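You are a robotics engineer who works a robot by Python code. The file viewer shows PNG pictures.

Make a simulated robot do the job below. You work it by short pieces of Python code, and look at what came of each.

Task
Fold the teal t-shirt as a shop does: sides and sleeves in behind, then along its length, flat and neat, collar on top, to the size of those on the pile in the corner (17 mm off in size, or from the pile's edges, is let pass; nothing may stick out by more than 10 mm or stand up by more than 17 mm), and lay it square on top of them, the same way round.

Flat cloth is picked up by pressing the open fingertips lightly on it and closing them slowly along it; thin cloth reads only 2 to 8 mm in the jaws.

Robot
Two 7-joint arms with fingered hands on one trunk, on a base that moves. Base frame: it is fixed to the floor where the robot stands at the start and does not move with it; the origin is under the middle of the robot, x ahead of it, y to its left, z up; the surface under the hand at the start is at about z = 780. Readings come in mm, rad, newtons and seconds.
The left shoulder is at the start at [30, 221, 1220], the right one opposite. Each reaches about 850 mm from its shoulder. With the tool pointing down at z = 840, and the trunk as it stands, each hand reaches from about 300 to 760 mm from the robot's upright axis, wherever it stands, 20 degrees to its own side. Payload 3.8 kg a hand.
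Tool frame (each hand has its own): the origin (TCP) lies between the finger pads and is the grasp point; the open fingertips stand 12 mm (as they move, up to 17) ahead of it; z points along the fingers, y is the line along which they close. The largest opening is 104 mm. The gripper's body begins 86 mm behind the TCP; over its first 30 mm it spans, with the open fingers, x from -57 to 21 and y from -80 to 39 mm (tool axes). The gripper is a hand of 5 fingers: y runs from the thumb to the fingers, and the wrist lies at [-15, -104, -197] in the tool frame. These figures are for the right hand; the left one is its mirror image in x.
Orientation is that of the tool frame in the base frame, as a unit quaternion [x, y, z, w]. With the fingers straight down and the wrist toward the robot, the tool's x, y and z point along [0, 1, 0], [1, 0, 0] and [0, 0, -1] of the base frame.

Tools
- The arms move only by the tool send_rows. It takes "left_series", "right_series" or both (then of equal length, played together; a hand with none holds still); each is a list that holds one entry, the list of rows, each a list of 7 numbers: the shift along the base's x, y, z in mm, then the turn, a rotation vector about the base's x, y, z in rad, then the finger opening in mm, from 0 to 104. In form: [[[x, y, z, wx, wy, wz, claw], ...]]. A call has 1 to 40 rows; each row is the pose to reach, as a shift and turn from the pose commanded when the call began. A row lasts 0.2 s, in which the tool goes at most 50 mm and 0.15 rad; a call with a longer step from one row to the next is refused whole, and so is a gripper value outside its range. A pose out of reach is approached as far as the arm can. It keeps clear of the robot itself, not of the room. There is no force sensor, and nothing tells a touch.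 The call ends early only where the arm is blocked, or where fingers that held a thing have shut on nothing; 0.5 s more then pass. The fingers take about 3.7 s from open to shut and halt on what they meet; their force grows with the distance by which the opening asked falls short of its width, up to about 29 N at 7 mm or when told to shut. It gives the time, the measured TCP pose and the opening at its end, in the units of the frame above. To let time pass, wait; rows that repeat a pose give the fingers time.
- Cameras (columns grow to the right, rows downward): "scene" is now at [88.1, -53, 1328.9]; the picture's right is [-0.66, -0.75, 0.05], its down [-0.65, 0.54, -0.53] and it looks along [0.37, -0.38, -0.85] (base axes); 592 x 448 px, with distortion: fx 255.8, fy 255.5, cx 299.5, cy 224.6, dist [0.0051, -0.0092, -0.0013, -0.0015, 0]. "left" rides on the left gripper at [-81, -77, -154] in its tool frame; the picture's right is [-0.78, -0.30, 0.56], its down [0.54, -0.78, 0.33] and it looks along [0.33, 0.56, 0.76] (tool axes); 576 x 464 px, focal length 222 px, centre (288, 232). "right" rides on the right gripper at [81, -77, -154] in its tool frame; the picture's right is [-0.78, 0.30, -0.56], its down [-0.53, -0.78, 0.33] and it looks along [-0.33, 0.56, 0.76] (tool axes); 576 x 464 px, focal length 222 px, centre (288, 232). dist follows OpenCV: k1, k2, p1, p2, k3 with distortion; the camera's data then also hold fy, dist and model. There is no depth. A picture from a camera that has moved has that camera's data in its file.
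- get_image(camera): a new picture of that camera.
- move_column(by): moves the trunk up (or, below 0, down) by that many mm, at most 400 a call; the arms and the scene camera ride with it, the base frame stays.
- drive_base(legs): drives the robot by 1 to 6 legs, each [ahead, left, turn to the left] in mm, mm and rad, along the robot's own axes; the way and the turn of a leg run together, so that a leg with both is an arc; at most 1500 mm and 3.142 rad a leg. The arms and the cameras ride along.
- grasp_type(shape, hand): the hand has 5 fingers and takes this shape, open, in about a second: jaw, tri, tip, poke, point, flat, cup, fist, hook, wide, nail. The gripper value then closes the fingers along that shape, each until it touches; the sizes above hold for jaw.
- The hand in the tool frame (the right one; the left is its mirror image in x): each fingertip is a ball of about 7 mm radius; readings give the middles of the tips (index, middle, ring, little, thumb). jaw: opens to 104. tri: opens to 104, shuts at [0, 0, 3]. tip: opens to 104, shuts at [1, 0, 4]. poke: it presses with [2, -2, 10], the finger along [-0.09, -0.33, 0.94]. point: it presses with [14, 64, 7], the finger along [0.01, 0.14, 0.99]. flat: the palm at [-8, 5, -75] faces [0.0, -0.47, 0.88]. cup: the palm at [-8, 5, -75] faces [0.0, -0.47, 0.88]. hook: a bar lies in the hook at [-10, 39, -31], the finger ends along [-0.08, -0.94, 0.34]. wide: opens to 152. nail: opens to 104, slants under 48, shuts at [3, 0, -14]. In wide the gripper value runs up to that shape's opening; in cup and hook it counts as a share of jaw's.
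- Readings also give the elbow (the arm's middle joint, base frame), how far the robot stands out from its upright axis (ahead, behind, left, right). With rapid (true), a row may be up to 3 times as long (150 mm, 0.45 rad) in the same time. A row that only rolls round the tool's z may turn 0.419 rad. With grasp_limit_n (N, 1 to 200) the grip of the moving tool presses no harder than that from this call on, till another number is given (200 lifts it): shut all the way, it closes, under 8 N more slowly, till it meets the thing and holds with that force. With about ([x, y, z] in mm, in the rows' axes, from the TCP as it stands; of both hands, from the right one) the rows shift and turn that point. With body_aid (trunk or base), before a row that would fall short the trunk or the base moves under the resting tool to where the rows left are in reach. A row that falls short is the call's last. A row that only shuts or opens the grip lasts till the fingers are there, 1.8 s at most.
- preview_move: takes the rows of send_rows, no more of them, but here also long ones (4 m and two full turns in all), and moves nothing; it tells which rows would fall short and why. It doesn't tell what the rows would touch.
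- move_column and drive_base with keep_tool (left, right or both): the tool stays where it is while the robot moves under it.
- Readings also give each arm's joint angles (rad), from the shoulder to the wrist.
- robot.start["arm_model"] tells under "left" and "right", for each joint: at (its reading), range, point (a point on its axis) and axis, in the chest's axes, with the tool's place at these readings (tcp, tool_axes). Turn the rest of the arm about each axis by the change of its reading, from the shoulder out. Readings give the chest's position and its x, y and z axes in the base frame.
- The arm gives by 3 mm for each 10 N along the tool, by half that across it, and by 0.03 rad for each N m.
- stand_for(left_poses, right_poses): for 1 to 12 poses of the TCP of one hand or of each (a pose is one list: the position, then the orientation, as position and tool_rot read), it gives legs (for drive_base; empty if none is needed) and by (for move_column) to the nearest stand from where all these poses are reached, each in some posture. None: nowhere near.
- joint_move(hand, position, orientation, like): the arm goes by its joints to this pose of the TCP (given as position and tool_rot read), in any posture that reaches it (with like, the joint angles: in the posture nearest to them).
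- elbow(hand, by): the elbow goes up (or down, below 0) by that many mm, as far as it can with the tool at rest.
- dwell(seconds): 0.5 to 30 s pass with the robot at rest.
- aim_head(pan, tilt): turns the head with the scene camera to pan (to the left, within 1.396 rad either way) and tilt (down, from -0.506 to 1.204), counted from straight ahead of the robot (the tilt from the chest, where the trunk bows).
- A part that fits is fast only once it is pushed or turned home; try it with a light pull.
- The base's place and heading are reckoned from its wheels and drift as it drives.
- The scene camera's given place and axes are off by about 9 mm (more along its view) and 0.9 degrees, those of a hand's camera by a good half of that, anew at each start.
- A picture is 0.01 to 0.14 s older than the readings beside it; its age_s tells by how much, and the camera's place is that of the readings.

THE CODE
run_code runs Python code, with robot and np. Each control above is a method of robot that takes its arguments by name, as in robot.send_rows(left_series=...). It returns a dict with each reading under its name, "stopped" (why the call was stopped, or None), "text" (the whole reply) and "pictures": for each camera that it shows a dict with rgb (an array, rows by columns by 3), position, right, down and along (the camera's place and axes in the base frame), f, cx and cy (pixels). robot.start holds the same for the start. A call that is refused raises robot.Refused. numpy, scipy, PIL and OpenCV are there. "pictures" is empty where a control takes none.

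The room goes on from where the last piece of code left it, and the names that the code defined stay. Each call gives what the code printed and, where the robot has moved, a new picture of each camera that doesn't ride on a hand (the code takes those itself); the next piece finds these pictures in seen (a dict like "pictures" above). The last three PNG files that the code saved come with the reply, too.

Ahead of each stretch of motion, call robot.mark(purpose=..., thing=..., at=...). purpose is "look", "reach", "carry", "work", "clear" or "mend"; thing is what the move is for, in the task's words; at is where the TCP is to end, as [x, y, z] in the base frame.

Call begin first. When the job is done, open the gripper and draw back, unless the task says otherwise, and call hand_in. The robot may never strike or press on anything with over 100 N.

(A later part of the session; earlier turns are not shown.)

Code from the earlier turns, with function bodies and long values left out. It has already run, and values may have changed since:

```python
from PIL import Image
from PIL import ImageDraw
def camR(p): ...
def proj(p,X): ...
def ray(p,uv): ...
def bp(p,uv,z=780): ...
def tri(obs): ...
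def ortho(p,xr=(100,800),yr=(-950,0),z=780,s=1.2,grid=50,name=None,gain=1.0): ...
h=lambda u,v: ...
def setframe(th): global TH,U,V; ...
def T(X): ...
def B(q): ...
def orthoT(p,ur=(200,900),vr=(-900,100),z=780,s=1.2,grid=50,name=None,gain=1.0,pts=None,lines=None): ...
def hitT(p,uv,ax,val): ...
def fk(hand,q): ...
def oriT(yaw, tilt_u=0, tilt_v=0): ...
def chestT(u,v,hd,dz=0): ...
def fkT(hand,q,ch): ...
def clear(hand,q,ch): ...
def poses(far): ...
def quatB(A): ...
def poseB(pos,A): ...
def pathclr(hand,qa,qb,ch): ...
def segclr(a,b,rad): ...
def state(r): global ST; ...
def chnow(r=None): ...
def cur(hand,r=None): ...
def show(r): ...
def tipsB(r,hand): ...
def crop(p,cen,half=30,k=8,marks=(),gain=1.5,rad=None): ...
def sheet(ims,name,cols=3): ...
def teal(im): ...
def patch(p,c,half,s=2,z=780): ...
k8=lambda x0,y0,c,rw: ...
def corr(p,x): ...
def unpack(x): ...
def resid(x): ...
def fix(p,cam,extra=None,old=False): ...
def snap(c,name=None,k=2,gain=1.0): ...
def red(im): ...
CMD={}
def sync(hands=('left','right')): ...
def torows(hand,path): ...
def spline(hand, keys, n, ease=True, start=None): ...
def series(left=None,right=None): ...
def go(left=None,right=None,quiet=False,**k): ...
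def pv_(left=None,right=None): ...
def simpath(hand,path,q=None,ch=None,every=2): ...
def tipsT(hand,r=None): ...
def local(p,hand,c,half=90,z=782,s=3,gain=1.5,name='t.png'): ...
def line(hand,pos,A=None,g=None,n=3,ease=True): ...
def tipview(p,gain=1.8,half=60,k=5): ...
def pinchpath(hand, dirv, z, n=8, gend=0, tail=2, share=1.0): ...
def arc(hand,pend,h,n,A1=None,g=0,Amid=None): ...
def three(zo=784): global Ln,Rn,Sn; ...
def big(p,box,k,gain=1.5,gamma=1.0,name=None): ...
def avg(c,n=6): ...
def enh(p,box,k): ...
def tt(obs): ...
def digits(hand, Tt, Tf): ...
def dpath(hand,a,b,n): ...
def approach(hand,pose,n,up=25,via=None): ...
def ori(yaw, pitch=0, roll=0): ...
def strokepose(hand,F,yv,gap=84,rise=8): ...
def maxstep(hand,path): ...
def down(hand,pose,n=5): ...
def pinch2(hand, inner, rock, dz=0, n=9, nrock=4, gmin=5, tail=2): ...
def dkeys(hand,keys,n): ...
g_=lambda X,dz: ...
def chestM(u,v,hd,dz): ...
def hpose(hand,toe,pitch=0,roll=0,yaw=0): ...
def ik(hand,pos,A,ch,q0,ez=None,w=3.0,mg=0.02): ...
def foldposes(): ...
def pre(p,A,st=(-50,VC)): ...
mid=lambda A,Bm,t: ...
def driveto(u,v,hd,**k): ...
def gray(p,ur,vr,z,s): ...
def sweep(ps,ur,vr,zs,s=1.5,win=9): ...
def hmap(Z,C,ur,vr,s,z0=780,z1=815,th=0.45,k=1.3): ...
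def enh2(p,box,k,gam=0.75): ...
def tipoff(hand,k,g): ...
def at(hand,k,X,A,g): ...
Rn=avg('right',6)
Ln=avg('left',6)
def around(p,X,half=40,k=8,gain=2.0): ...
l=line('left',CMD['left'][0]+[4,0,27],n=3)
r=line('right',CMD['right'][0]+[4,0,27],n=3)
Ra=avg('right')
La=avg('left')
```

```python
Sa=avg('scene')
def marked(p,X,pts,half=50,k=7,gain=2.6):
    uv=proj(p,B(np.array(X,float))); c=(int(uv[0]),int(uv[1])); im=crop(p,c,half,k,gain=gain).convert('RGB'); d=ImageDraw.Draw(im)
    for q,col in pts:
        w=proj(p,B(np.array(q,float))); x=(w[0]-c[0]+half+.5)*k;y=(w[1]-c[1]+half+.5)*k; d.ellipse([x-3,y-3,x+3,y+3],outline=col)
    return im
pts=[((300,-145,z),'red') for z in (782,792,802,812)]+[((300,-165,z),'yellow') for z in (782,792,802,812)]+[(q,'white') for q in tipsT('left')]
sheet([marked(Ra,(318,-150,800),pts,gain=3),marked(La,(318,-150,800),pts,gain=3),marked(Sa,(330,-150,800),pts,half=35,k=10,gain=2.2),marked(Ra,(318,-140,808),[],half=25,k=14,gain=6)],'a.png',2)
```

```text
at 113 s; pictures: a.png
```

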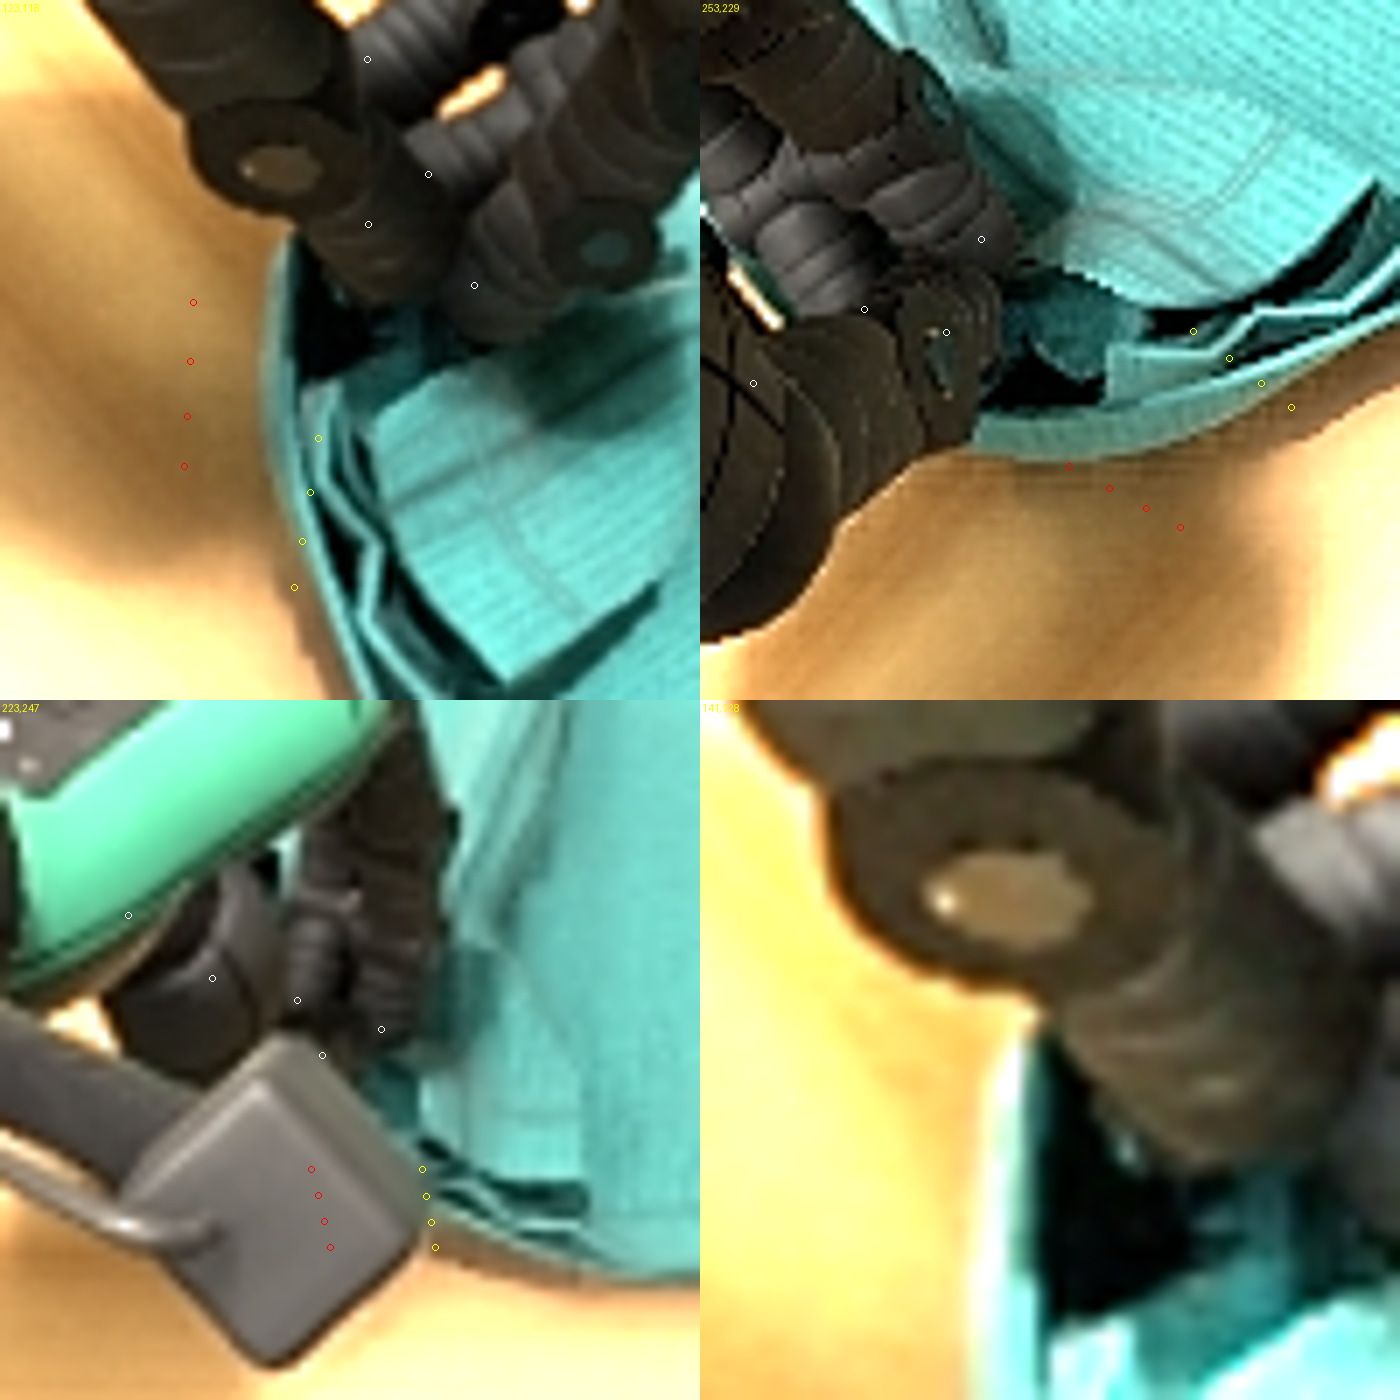

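```python
A1L=hpose('left',14,3,11); A1R=hpose('right',14,3,11)
def arcup(hand,v0,v1,A1):
    A0=CMD[hand][1]
    return spline(hand,[(0.33,(353,v0+(v1-v0)*0.6,870),mid(A0,A1,.3),0),(0.66,(396,v1,920),mid(A0,A1,.65),0),(1,(460,v1,955),A1,0)],11)
l=arcup('left',-145,-136,A1L); r=arcup('right',-283.5,-290,A1R)
print(maxstep('left',l),maxstep('right',r)); o=pv_(l,r)
for hd,P in (('left',l[-1]),('right',r[-1])):
    print(hd,'cam',(P[0]+P[1]@np.array([81*(1 if hd=='right' else -1),-77,-154])).round())
simpath('right',r,every=4); simpath('left',l,every=4)
if 'every row is in reach' in o['text']:
    res=go(l,r); three()
    sheet([Image.fromarray(Rn['rgb']).resize((864,696)),Image.fromarray(Ln['rgb']).resize((864,696))],'a.png',2)
```

```text
(np.float64(23.2), 0.02) (np.float64(23.2), 0.02)
every row is in reach
left fingertips at the last pose, as now bent (base frame): [[388.0, -294.0, 953.0], [398.0, -280.0, 951.0], [405.0, -265.0, 950.0], [416.0, -252.0, 959.0], [384.0, -284.0, 955.0]]
right fingertips at the last pose, as now bent (base frame): [[345.0, -424.0, 953.0], [343.0, -441.0, 951.0], [338.0, -457.0, 950.0], [338.0, -475.0, 959.0], [327.0, -428.0, 955.0]]
left cam [ 365. -164. 1117.]
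right cam [ 365. -262. 1117.]
3 [ 0.65  0.69 -0.64  2.31  0.6  -1.44  0.69] 0.0 elbow [  90. -610.  914.] wrist [ 254. -363. 1056.] clr 126
7 [ 0.88  0.57 -0.58  2.1   0.72 -1.55  0.66] 0.0 elbow [ 145. -581.  936.] wrist [ 316. -367. 1119.] clr 68
3 [ 1.24  1.01 -1.26  2.31  0.75 -1.14  1.05] 0.0 elbow [ 121.  238. 1035.] wrist [ 252.  -63. 1055.] clr 351
7 [ 1.39  0.91 -1.16  2.1   0.99 -1.2   0.94] 0.0 elbow [ 151.  220. 1054.] wrist [ 315.  -58. 1118.] clr 320
t 115.1 stopped stopped in row 8 (left hand): the held thing left the tool; the commanded pose is now the measured one base [-170.9, -171.6, -0.343] chest [-146.4, -177.0, 1120.3]
  left [ 404.4 -136.1  926. ] y [ 0.96 -0.28  0.07] z [ 0.02 -0.17 -0.98] open 0.0 elbow [ 146.  225. 1052.] q [ 1.38  0.93 -1.17  2.15  0.97 -1.2   0.96]
  right [ 404.1 -290.2  925.3] y [0.96 0.29 0.06] z [ 0.01  0.17 -0.99] open 12.6 elbow [ 138. -585.  930.] q [ 0.84  0.59 -0.58  2.14  0.72 -1.55  0.66]
    left err [-55.6  -0.1 -29. ] [ 1.5 -1.2 -2.1] tips [-5.3, 2.5, 3.7] [10.8, 2.4, 2.7] [0.9, -5.0, 3.5] open 0.0
    right err [-55.9  -0.2 -29.7] [-1.6 -0.9  2.5] tips [5.9, 10.6, 2.7] [-11.0, 10.6, 1.4] [0.2, -6.2, 0.9] open 12.6
at 115 s; pictures: scene, c.png, a.png
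```

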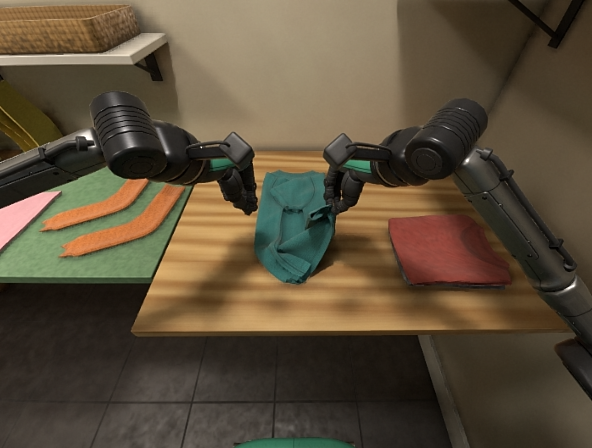

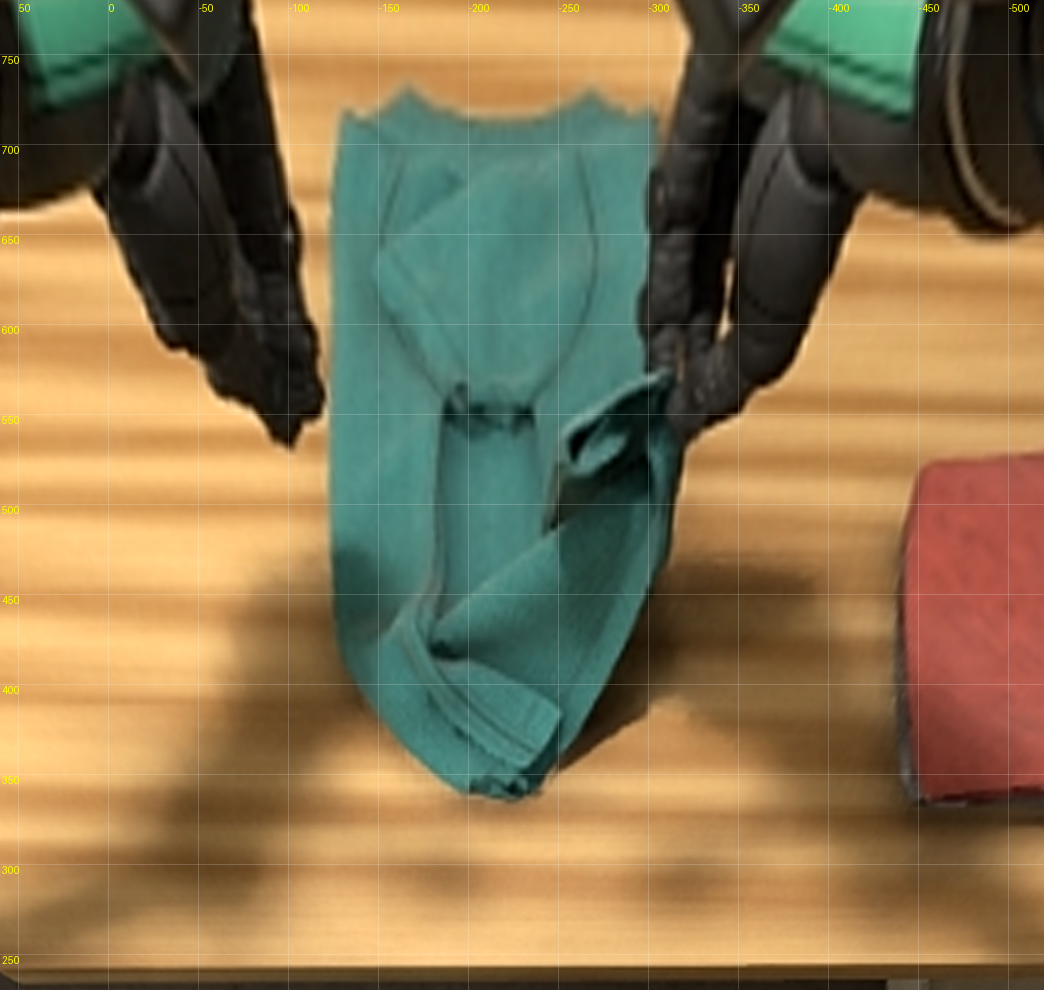

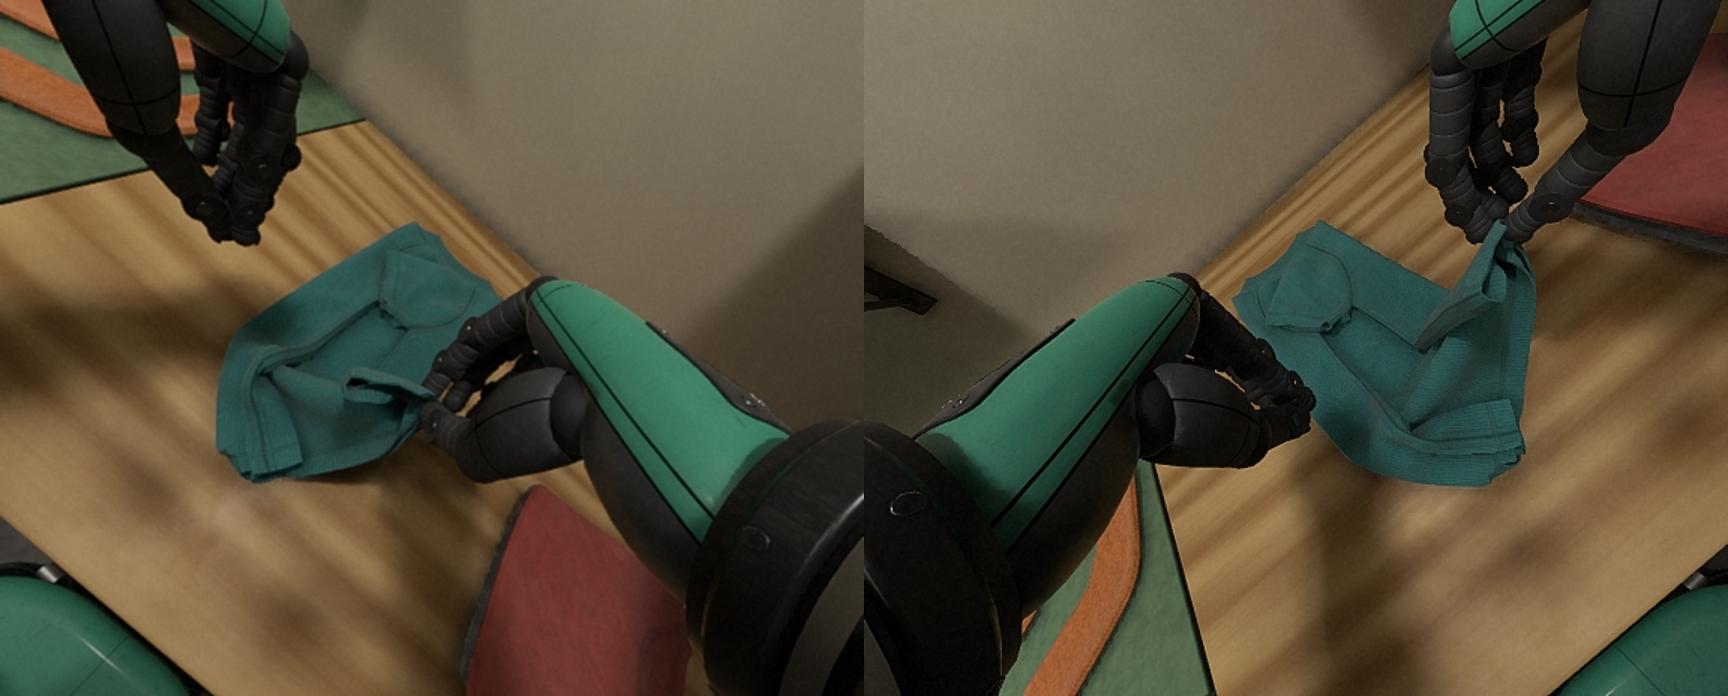

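```python
sync(); CMD['left']=(CMD['left'][0],CMD['left'][1],0); CMD['right']=(CMD['right'][0],CMD['right'][1],0)
Ra=avg('right',8);La=avg('left',8);Sa=avg('scene',8)
sheet([crop(Ra,(195,275),60,7,gain=2.0),crop(La,(400,275),60,7,gain=2.0)],'a.png',2)
crop(Sa,(298,245),50,10,gain=1.6).save('b.png')
```

```text
at 119 s; pictures: a.png, b.png
```

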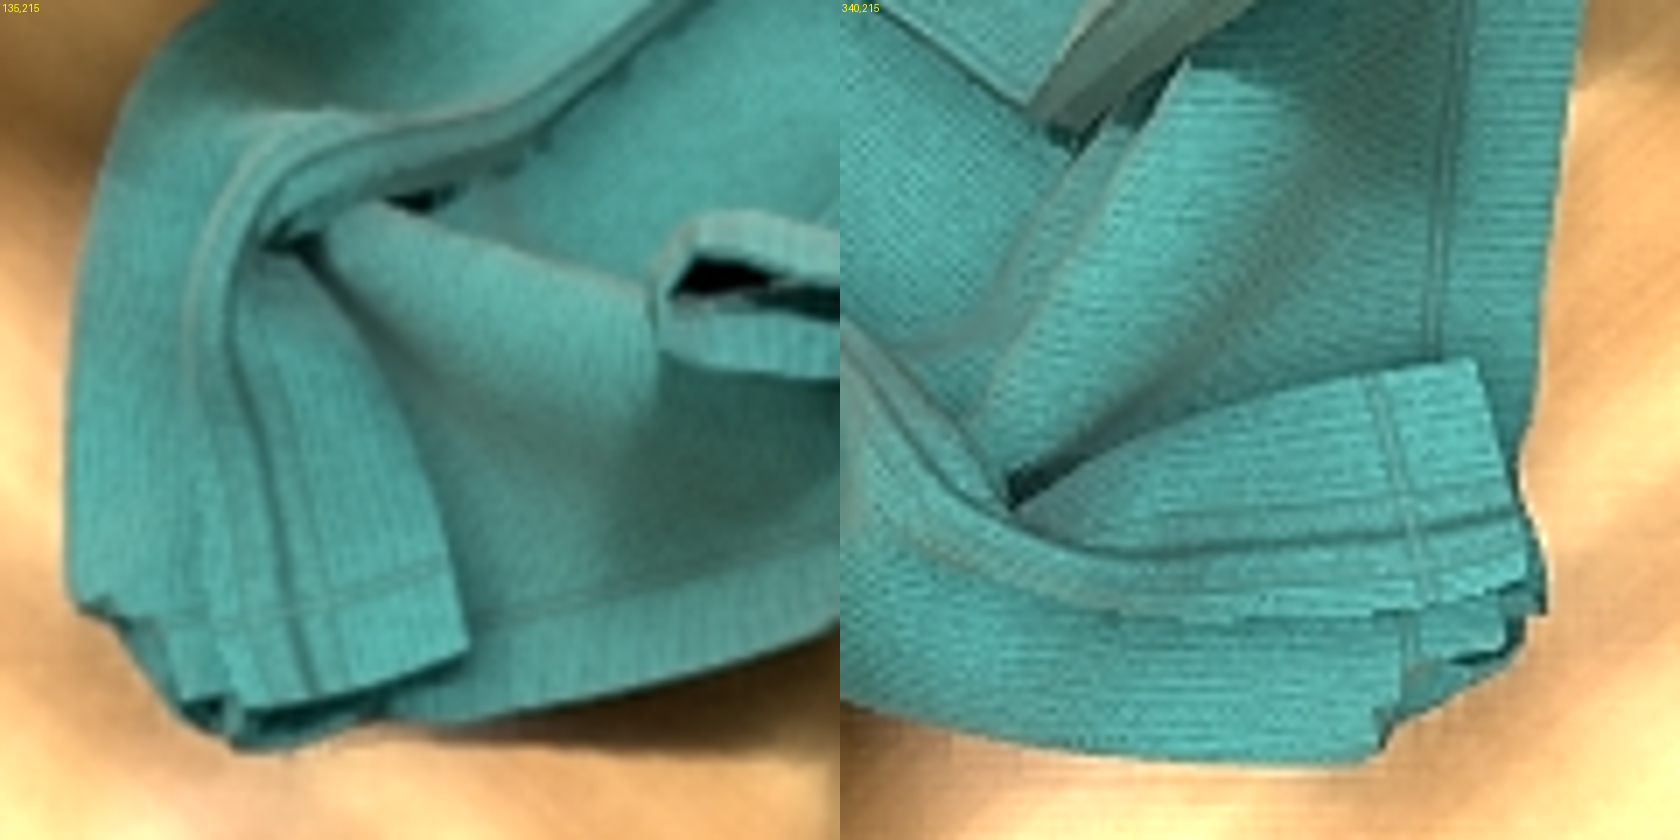

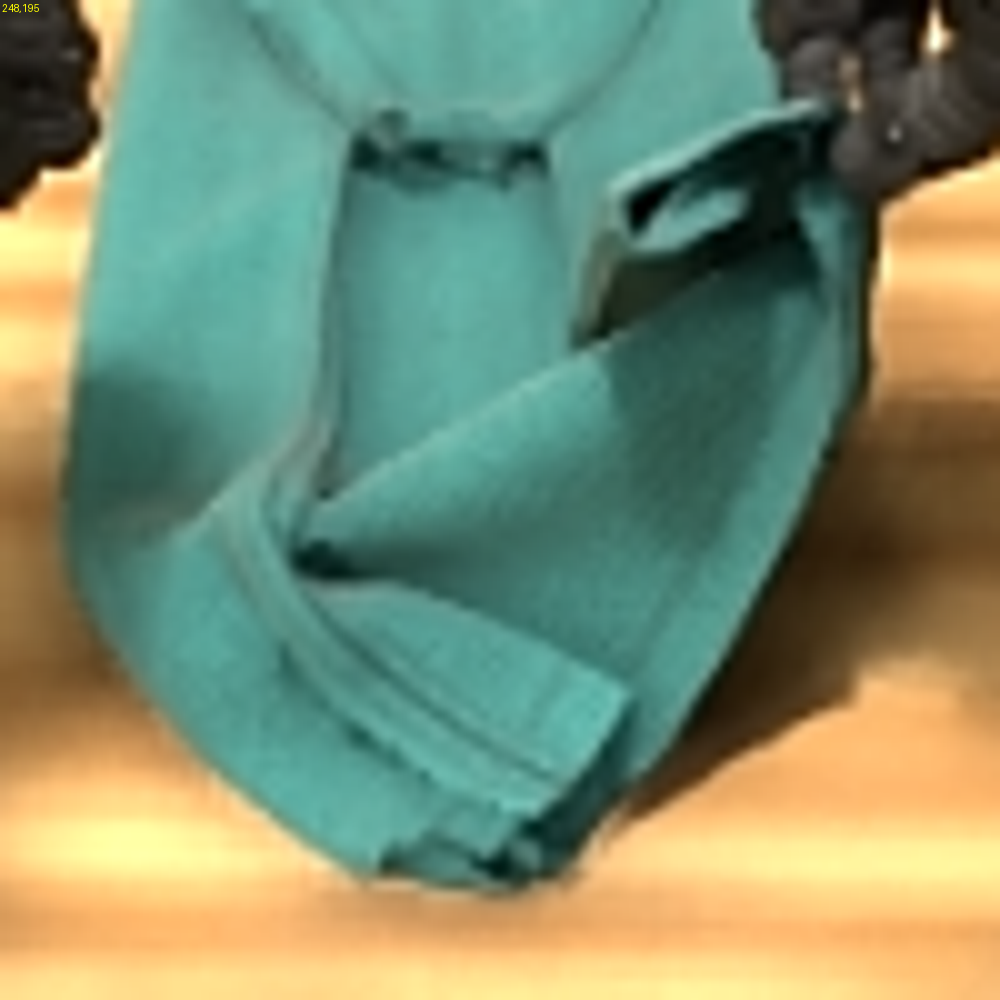

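```python
R_=lambda x,y:(Ra,(135+x/7-.5,215+y/7-.5)); L_=lambda x,y:(La,(340+(x-840)/7-.5,215+y/7-.5)); S_=lambda x,y:(Sa,(248+x/10-.5,195+y/10-.5))
print('corner',tt([R_(78,605),L_(1385,745),S_(370,875)]),tt([R_(78,605),L_(1385,745)]))
print('flap corner',tt([R_(468,650),L_(1475,362),S_(628,690)]),tt([R_(468,650),L_(1475,362)]))
print('seam at hem',tt([R_(315,692),L_(1522,515),S_(565,785)]),tt([R_(315,692),L_(1522,515)]))
print('step1',tt([R_(240,708),L_(1525,578)]))
print('step2',tt([R_(180,697),L_(1500,640)]))
print('step3',tt([R_(125,612),L_(1400,680)]))
print('crook',tt([R_(275,245),L_(1010,505),S_(305,555)]))
sheet([local(Ra,None,(385,-200),90,z=785,s=4.4,gain=2.0),local(La,None,(385,-200),90,z=785,s=4.4,gain=2.0),local(Sa,None,(385,-200),90,z=785,s=4.4,gain=1.5)],'a.png',2)
```

```text
corner (array([ 335.9, -199.3,  790.2]), array([0.6, 0.5, 0.5])) (array([ 336. , -199.4,  788.5]), array([0.4, 0.4]))
flap corner (array([ 363.5, -249.6,  813. ]), array([0.8, 1.2, 0.8])) (array([ 364.2, -250.1,  807.8]), array([0.2, 0.2]))
seam at hem (array([ 345.4, -236.9,  807.3]), array([0.8, 1.3, 0.6])) (array([ 345.7, -237.1,  803.7]), array([0.8, 0.8]))
step1 (array([ 338.7, -230.5,  801.4]), array([0., 0.]))
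step2 (array([ 335.4, -222.2,  795.6]), array([0.1, 0.1]))
step3 (array([ 339.2, -207. ,  798. ]), array([0.4, 0.4]))
crook (array([ 388.2, -183. ,  824.3]), array([1.2, 2.1, 2.1]))
at 119 s; pictures: a.png
```

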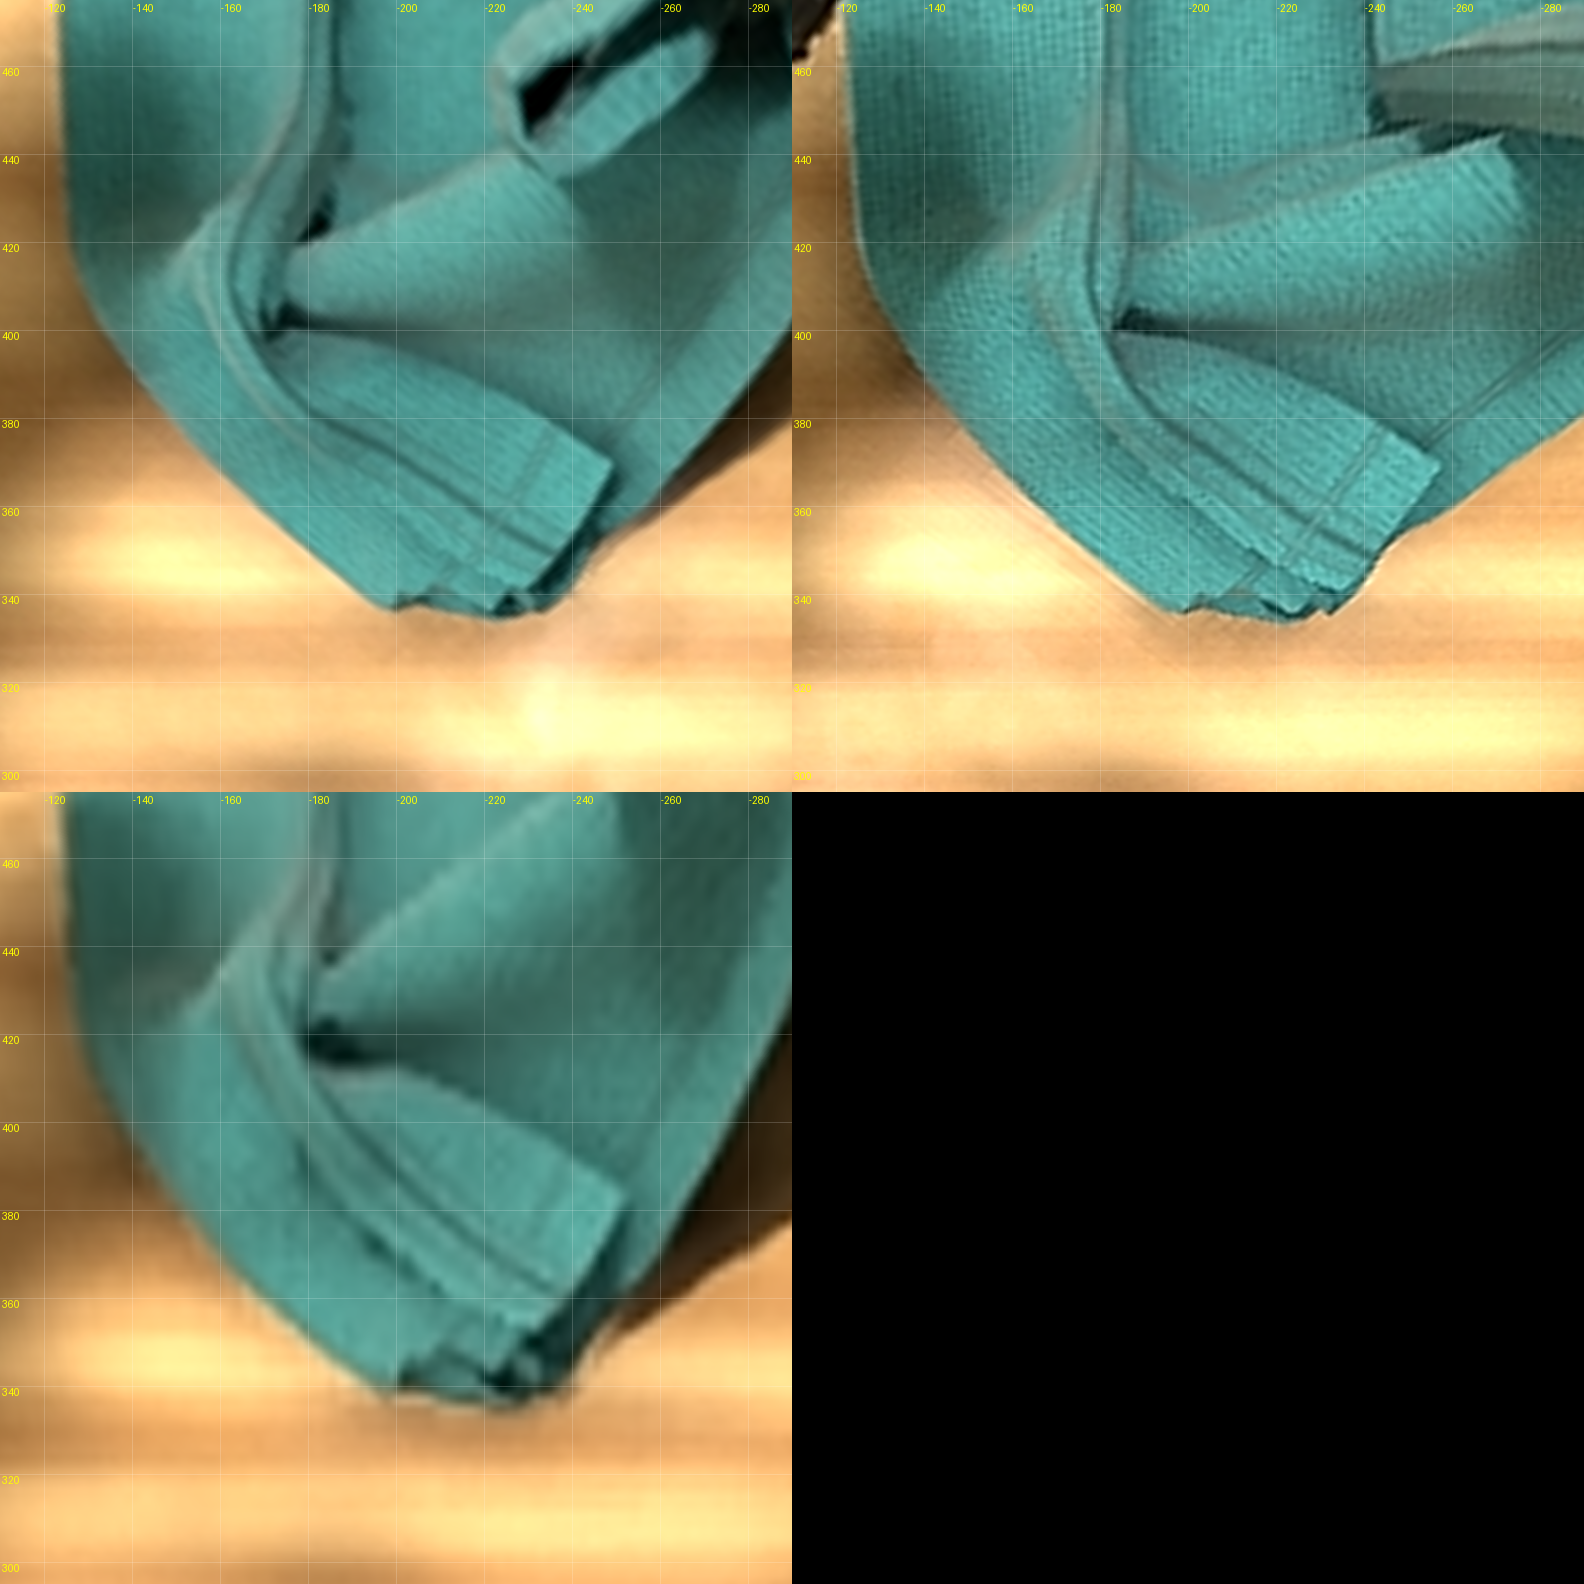

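```python
A0=hpose('left',-5,10,5); A1=hpose('left',30,8,5)
P0=at('left','thumb',(342,-205,787.2),A0,0)
l1=spline('left',[(0.7,P0[0]+[-3,8,42],mid(CMD['left'][1],A0,.9),0),(0.88,P0[0]+[0,0,11],A0,0),(1,P0[0],A0,0)],10,ease=False)
pr=CMD['right'][0]; Ar=CMD['right'][1]; ARend=hpose('right',22,4.5,5)
r1=spline('right',[(0.6,pr,Ar,0),(1,pr+[-6,2,-9],Ar,0)],10,ease=False)
ks=[(t,)+at('left','thumb',X,mid(A0,A1,t),0) for t,X in ((0.33,(325,-186,787.2)),(0.66,(310,-162,787.2)),(1,(303,-134,787.2)))]
l2=spline('left',ks,11,start=l1[-1])
r2=spline('right',[(0.33,(372,-287,884),mid(Ar,ARend,.33),0),(0.66,(344,-287,845),mid(Ar,ARend,.66),0),(1,(323,-286,803),ARend,0)],11,start=r1[-1])
l=l1+l2; r=r1+r2
def handpts(hand,P):
    s=1 if hand=='right' else -1; p,A,g=P
    loc=[((81*s,-77,-154),26),((45*s,-88,-175),14),((-15*s,-104,-197),52),((-15*s,-55,-150),48),((-17*s,-10,-110),42),((0,-55,-85),24),((0,-35-g/3,-40),14),((6*s,25+g/3,-55),13),((-40*s,25+g/3,-60),13),((0,0,0),12)]
    return [(p+A@np.array(c),rad) for c,rad in loc]
def handgap(PL,PR):
    return min(np.linalg.norm(a-b)-ra-rb for a,ra in handpts('left',PL) for b,rb in handpts('right',PR))
print([round(handgap(a,b)) for a,b in zip(l,r)])
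print(maxstep('left',l),maxstep('right',r)); o=pv_(l,r)
simpath('left',l,every=3);
```

```text
[31, 23, 23, 29, 41, 54, 68, 67, 67, 68, 68, 69, 71, 64, 55, 47, 44, 46, 51, 57, 63]
(np.float64(21.9), 0.069) (np.float64(16.9), 0.013)
every row is in reach
left fingertips at the last pose, as now bent (base frame): [[239.0, -241.0, 788.0], [254.0, -230.0, 786.0], [267.0, -219.0, 789.0], [280.0, -209.0, 801.0], [240.0, -229.0, 787.0]]
right fingertips at the last pose, as now bent (base frame): [[217.0, -372.0, 801.0], [217.0, -389.0, 801.0], [215.0, -405.0, 801.0], [217.0, -422.0, 812.0], [200.0, -378.0, 803.0]]
2 [ 1.3   0.84 -1.27  2.29  0.64 -1.37  1.29] 0.0 elbow [ 159.  204. 1027.] wrist [ 248. -110. 1073.] clr 302
5 [ 1.23  0.69 -1.4   2.29  0.37 -1.55  1.51] 0.0 elbow [174. 170. 996.] wrist [ 215. -156. 1026.] clr 286
8 [ 1.16  0.59 -1.5   2.18  0.19 -1.59  1.62] 0.0 elbow [177. 144. 970.] wrist [ 209. -184.  974.] clr 298
11 [ 1.15  0.66 -1.52  2.21  0.19 -1.49  1.58] 0.0 elbow [168. 161. 974.] wrist [ 205. -166.  966.] clr 316
14 [ 1.17  0.82 -1.55  2.3   0.23 -1.28  1.45] 0.0 elbow [145. 200. 994.] wrist [ 200. -124.  967.] clr 347
17 [ 1.21  1.01 -1.57  2.36  0.33 -1.02  1.26] 0.0 elbow [ 115.  237. 1020.] wrist [203. -76. 969.] clr 384
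20 [ 1.26  1.12 -1.6   2.36  0.45 -0.83  1.08] 0.0 elbow [  95.  256. 1040.] wrist [212. -44. 970.] clr 409
at 121 s; pictures: scene
```

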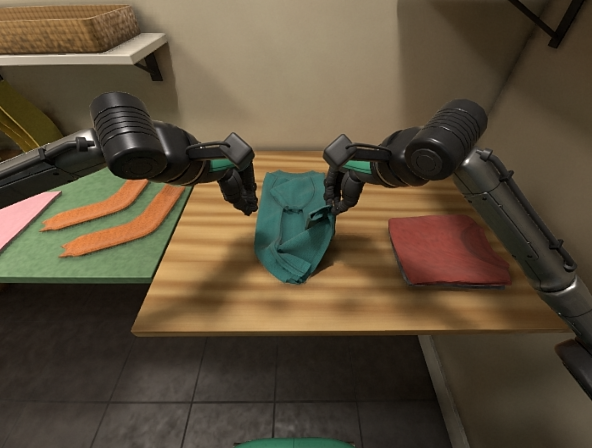

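```python
l1=spline('left',[(0.3,(375,-146,882),mid(CMD['left'][1],A0,.3),0),(0.68,P0[0]+[-3,8,40],mid(CMD['left'][1],A0,.9),0),(0.88,P0[0]+[0,0,11],A0,0),(1,P0[0],A0,0)],10,ease=False)
print([round(handgap(a,b)) for a,b in zip(l1,r1)],maxstep('left',l1))
robot.mark(purpose='mend',thing='slipped hem corner of the teal t-shirt',at=[float(x) for x in B(l2[-1][0])])
res=go(l1,r1); print(tipsT('left').round(1))
Rn=snap('right');Ln=snap('left');Sn=snap('scene')
sheet([crop(Rn,(230,270),130,3,gain=1.6),crop(Ln,(290,260),130,3,gain=1.6)],'a.png',2)
```

```text
[41, 40, 41, 42, 47, 59, 69, 67, 67, 68] (np.float64(23.2), 0.063)
t 123.8 stopped None base [-170.9, -171.6, -0.343] chest [-146.8, -176.9, 1120.2]
  left [ 348.5 -204.6  791.9] y [0.98 0.08 0.17] z [ 0.18 -0.07 -0.98] open 0.0 elbow [171. 143. 962.] q [ 1.12  0.59 -1.48  2.16  0.17 -1.57  1.61]
  right [ 398.  -287.1  916.5] y [0.96 0.28 0.06] z [ 0.02  0.17 -0.99] open 12.6 elbow [ 132. -586.  926.] q [ 0.82  0.59 -0.59  2.16  0.69 -1.54  0.67]
    left err [-0.  -0.4  0.7] [-0.   0.1 -0.2] tips [-6.3, 1.3, 4.2] [10.8, 3.0, 3.8] [2.4, -2.8, 2.5] open 0.0
    right err [-0.1  1.1  0.2] [-0.1 -0.2 -0.1] tips [5.9, 10.6, 2.7] [-11.0, 10.6, 1.4] [0.2, -6.2, 0.9] open 12.6
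[[ 350.9 -211.   788.5]
 [ 351.4 -193.8  787.8]
 [ 345.5 -177.3  789.5]
 [ 345.9 -160.4  800.6]
 [ 346.  -202.6  788.8]]
at 124 s; pictures: scene, a.png
```

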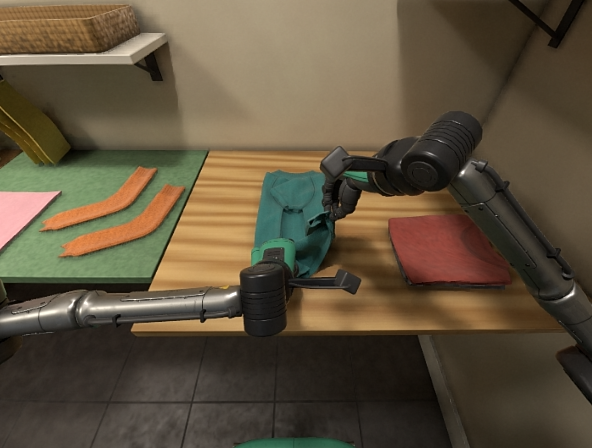

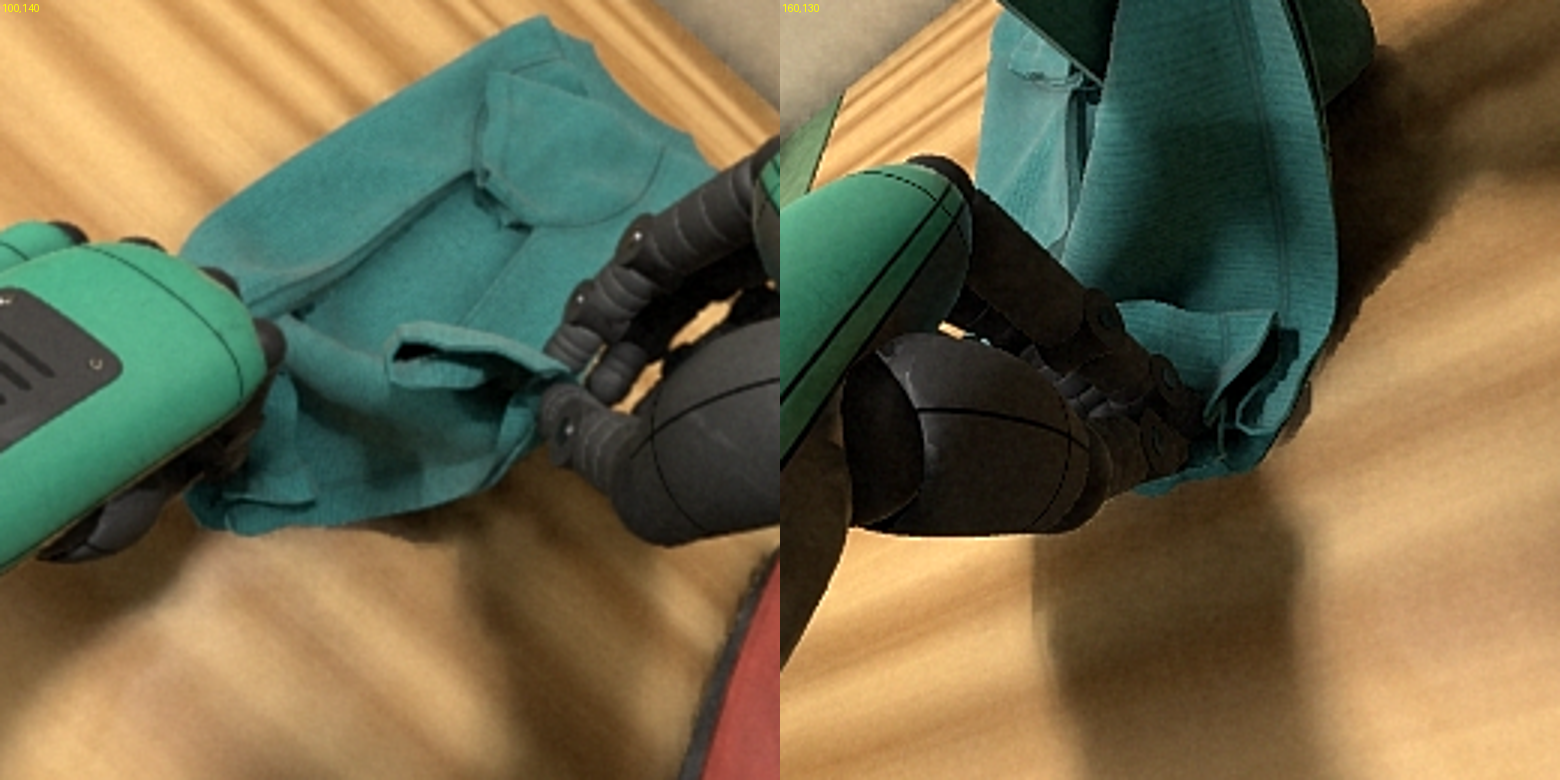

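```python
ks=[(t,)+at('left','thumb',X,mid(A0,A1,t),0) for t,X in ((0.08,(339.5,-201.5,785.7)),(0.33,(325,-186,785.7)),(0.66,(310,-162,785.7)),(1,(303,-134,785.7)))]
l2=spline('left',ks,11)
AH=hpose('left',22,2,5); PH=at('left','thumb',(298,-137,818),AH,36)
l3=spline('left',[(0.35,l2[-1][0]+[0,0,18],A1,0),(1,PH[0],AH,36)],6,start=l2[-1])
l=l2+l3; r=r2+[r2[-1]]*6
print([round(handgap(a,b)) for a,b in zip(l,r)],maxstep('left',l),maxstep('right',r))
res=go(l,r); three()
```

```text
[67, 67, 70, 66, 56, 49, 45, 46, 51, 58, 63, 62, 62, 55, 45, 36, 31] (np.float64(9.6), 0.069) (np.float64(16.9), 0.013)
t 128.2 stopped None base [-170.9, -171.6, -0.343] chest [-146.4, -177.0, 1119.3]
  left [ 321.4 -145.9  822.2] y [ 0.93 -0.38  0.04] z [-0.  -0.1 -1. ] open 34.8 elbow [ 126.  238. 1042.] q [ 1.34  1.01 -1.51  2.34  0.65 -1.08  1.13]
  right [ 322.5 -285.6  803.2] y [0.92 0.37 0.07] z [ 0.04  0.11 -0.99] open 12.6 elbow [  48. -623.  902.] q [ 0.46  0.76 -0.71  2.34  0.43 -1.28  0.68]
    left err [0.1 0.3 0.5] [-0.3  0.1 -0.1] tips [-6.2, 25.3, 4.8] [11.1, 25.5, 3.7] [0.9, -26.1, 3.0] open 34.8
    right err [-0.5  0.4  0.2] [-0.2  0.2  0. ] tips [5.9, 10.6, 2.7] [-11.0, 10.6, 1.4] [0.2, -6.2, 0.9] open 12.6
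at 128 s; pictures: scene, a.png, c.png
```

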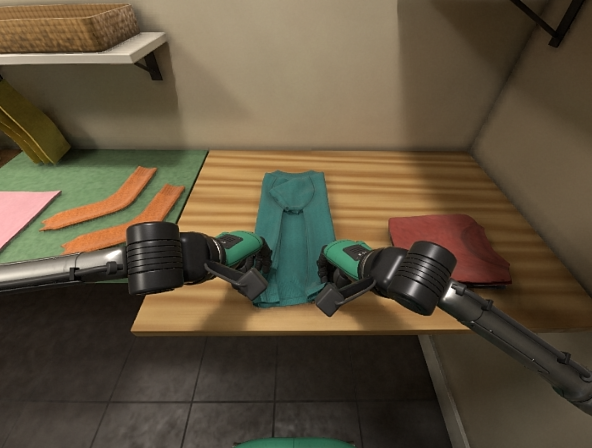

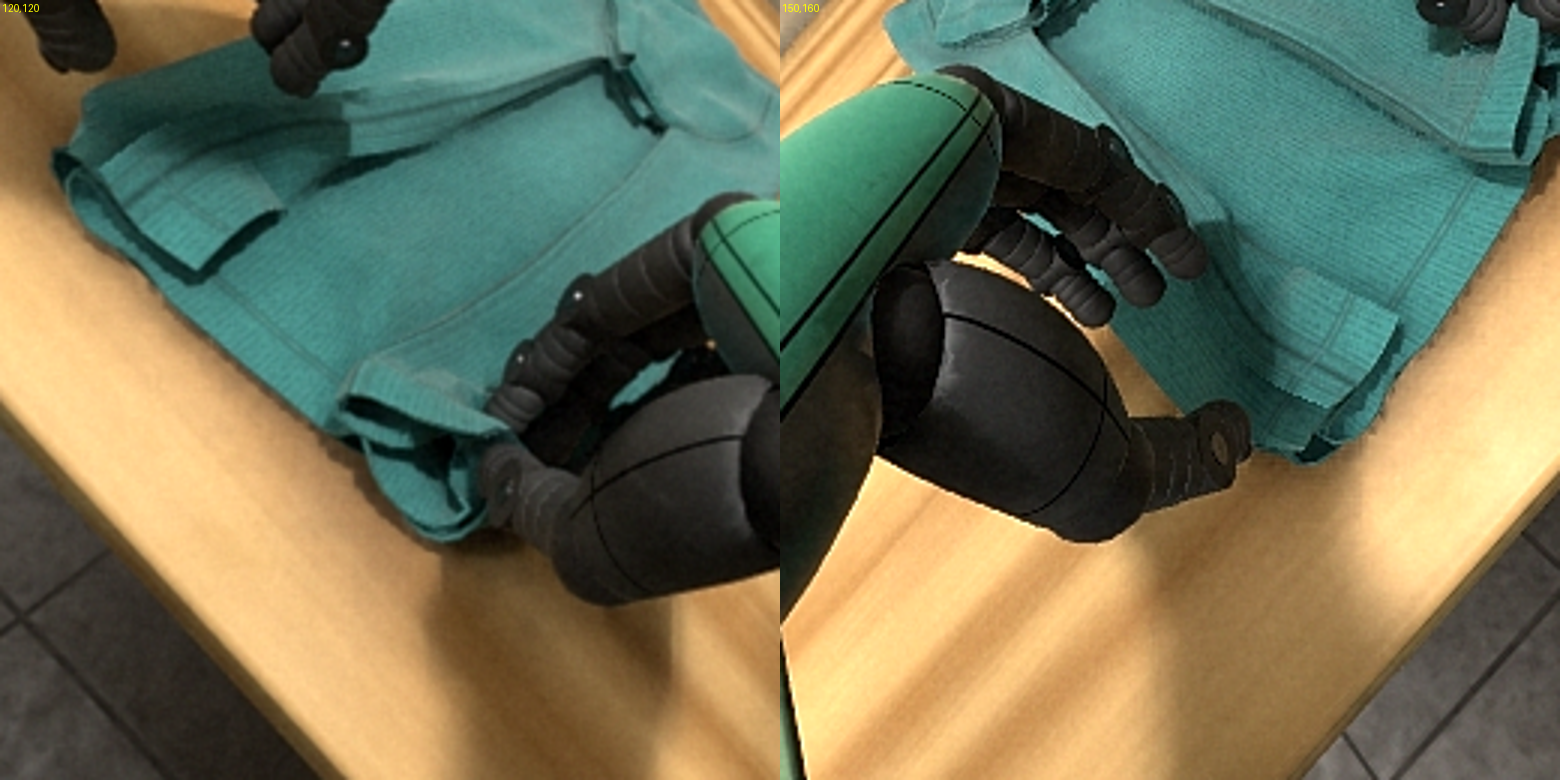

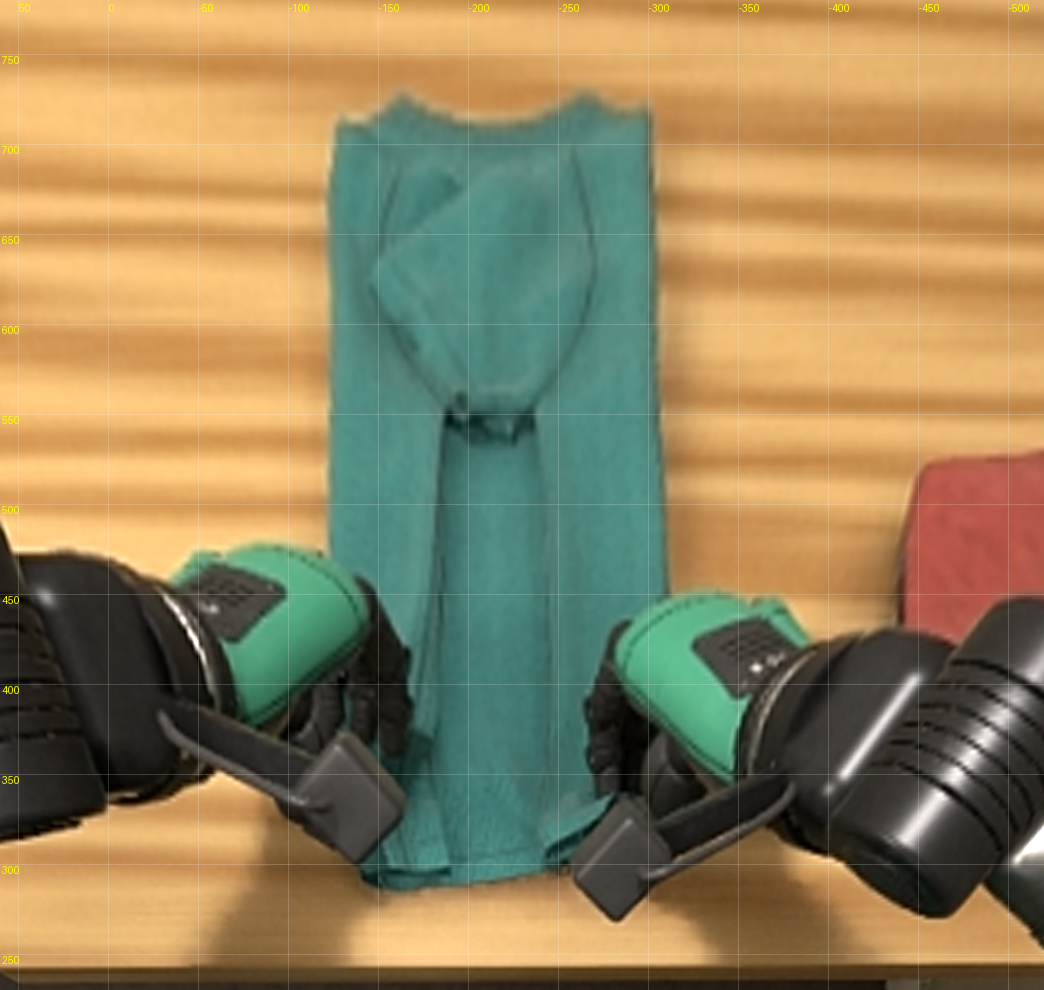

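```python
Ra=avg('right',8);La=avg('left',8);Sa=avg('scene',8)
sheet([local(La,'left',(330,-160),60,z=785,s=6,gain=2.2),local(Ra,'left',(330,-160),60,z=785,s=6,gain=2.2),around(La,(315,-150,785),45,8,gain=2.4),around(Ra,(315,-150,785),45,8,gain=2.4)],'a.png',2)
```

```text
at 128 s; pictures: a.png
```

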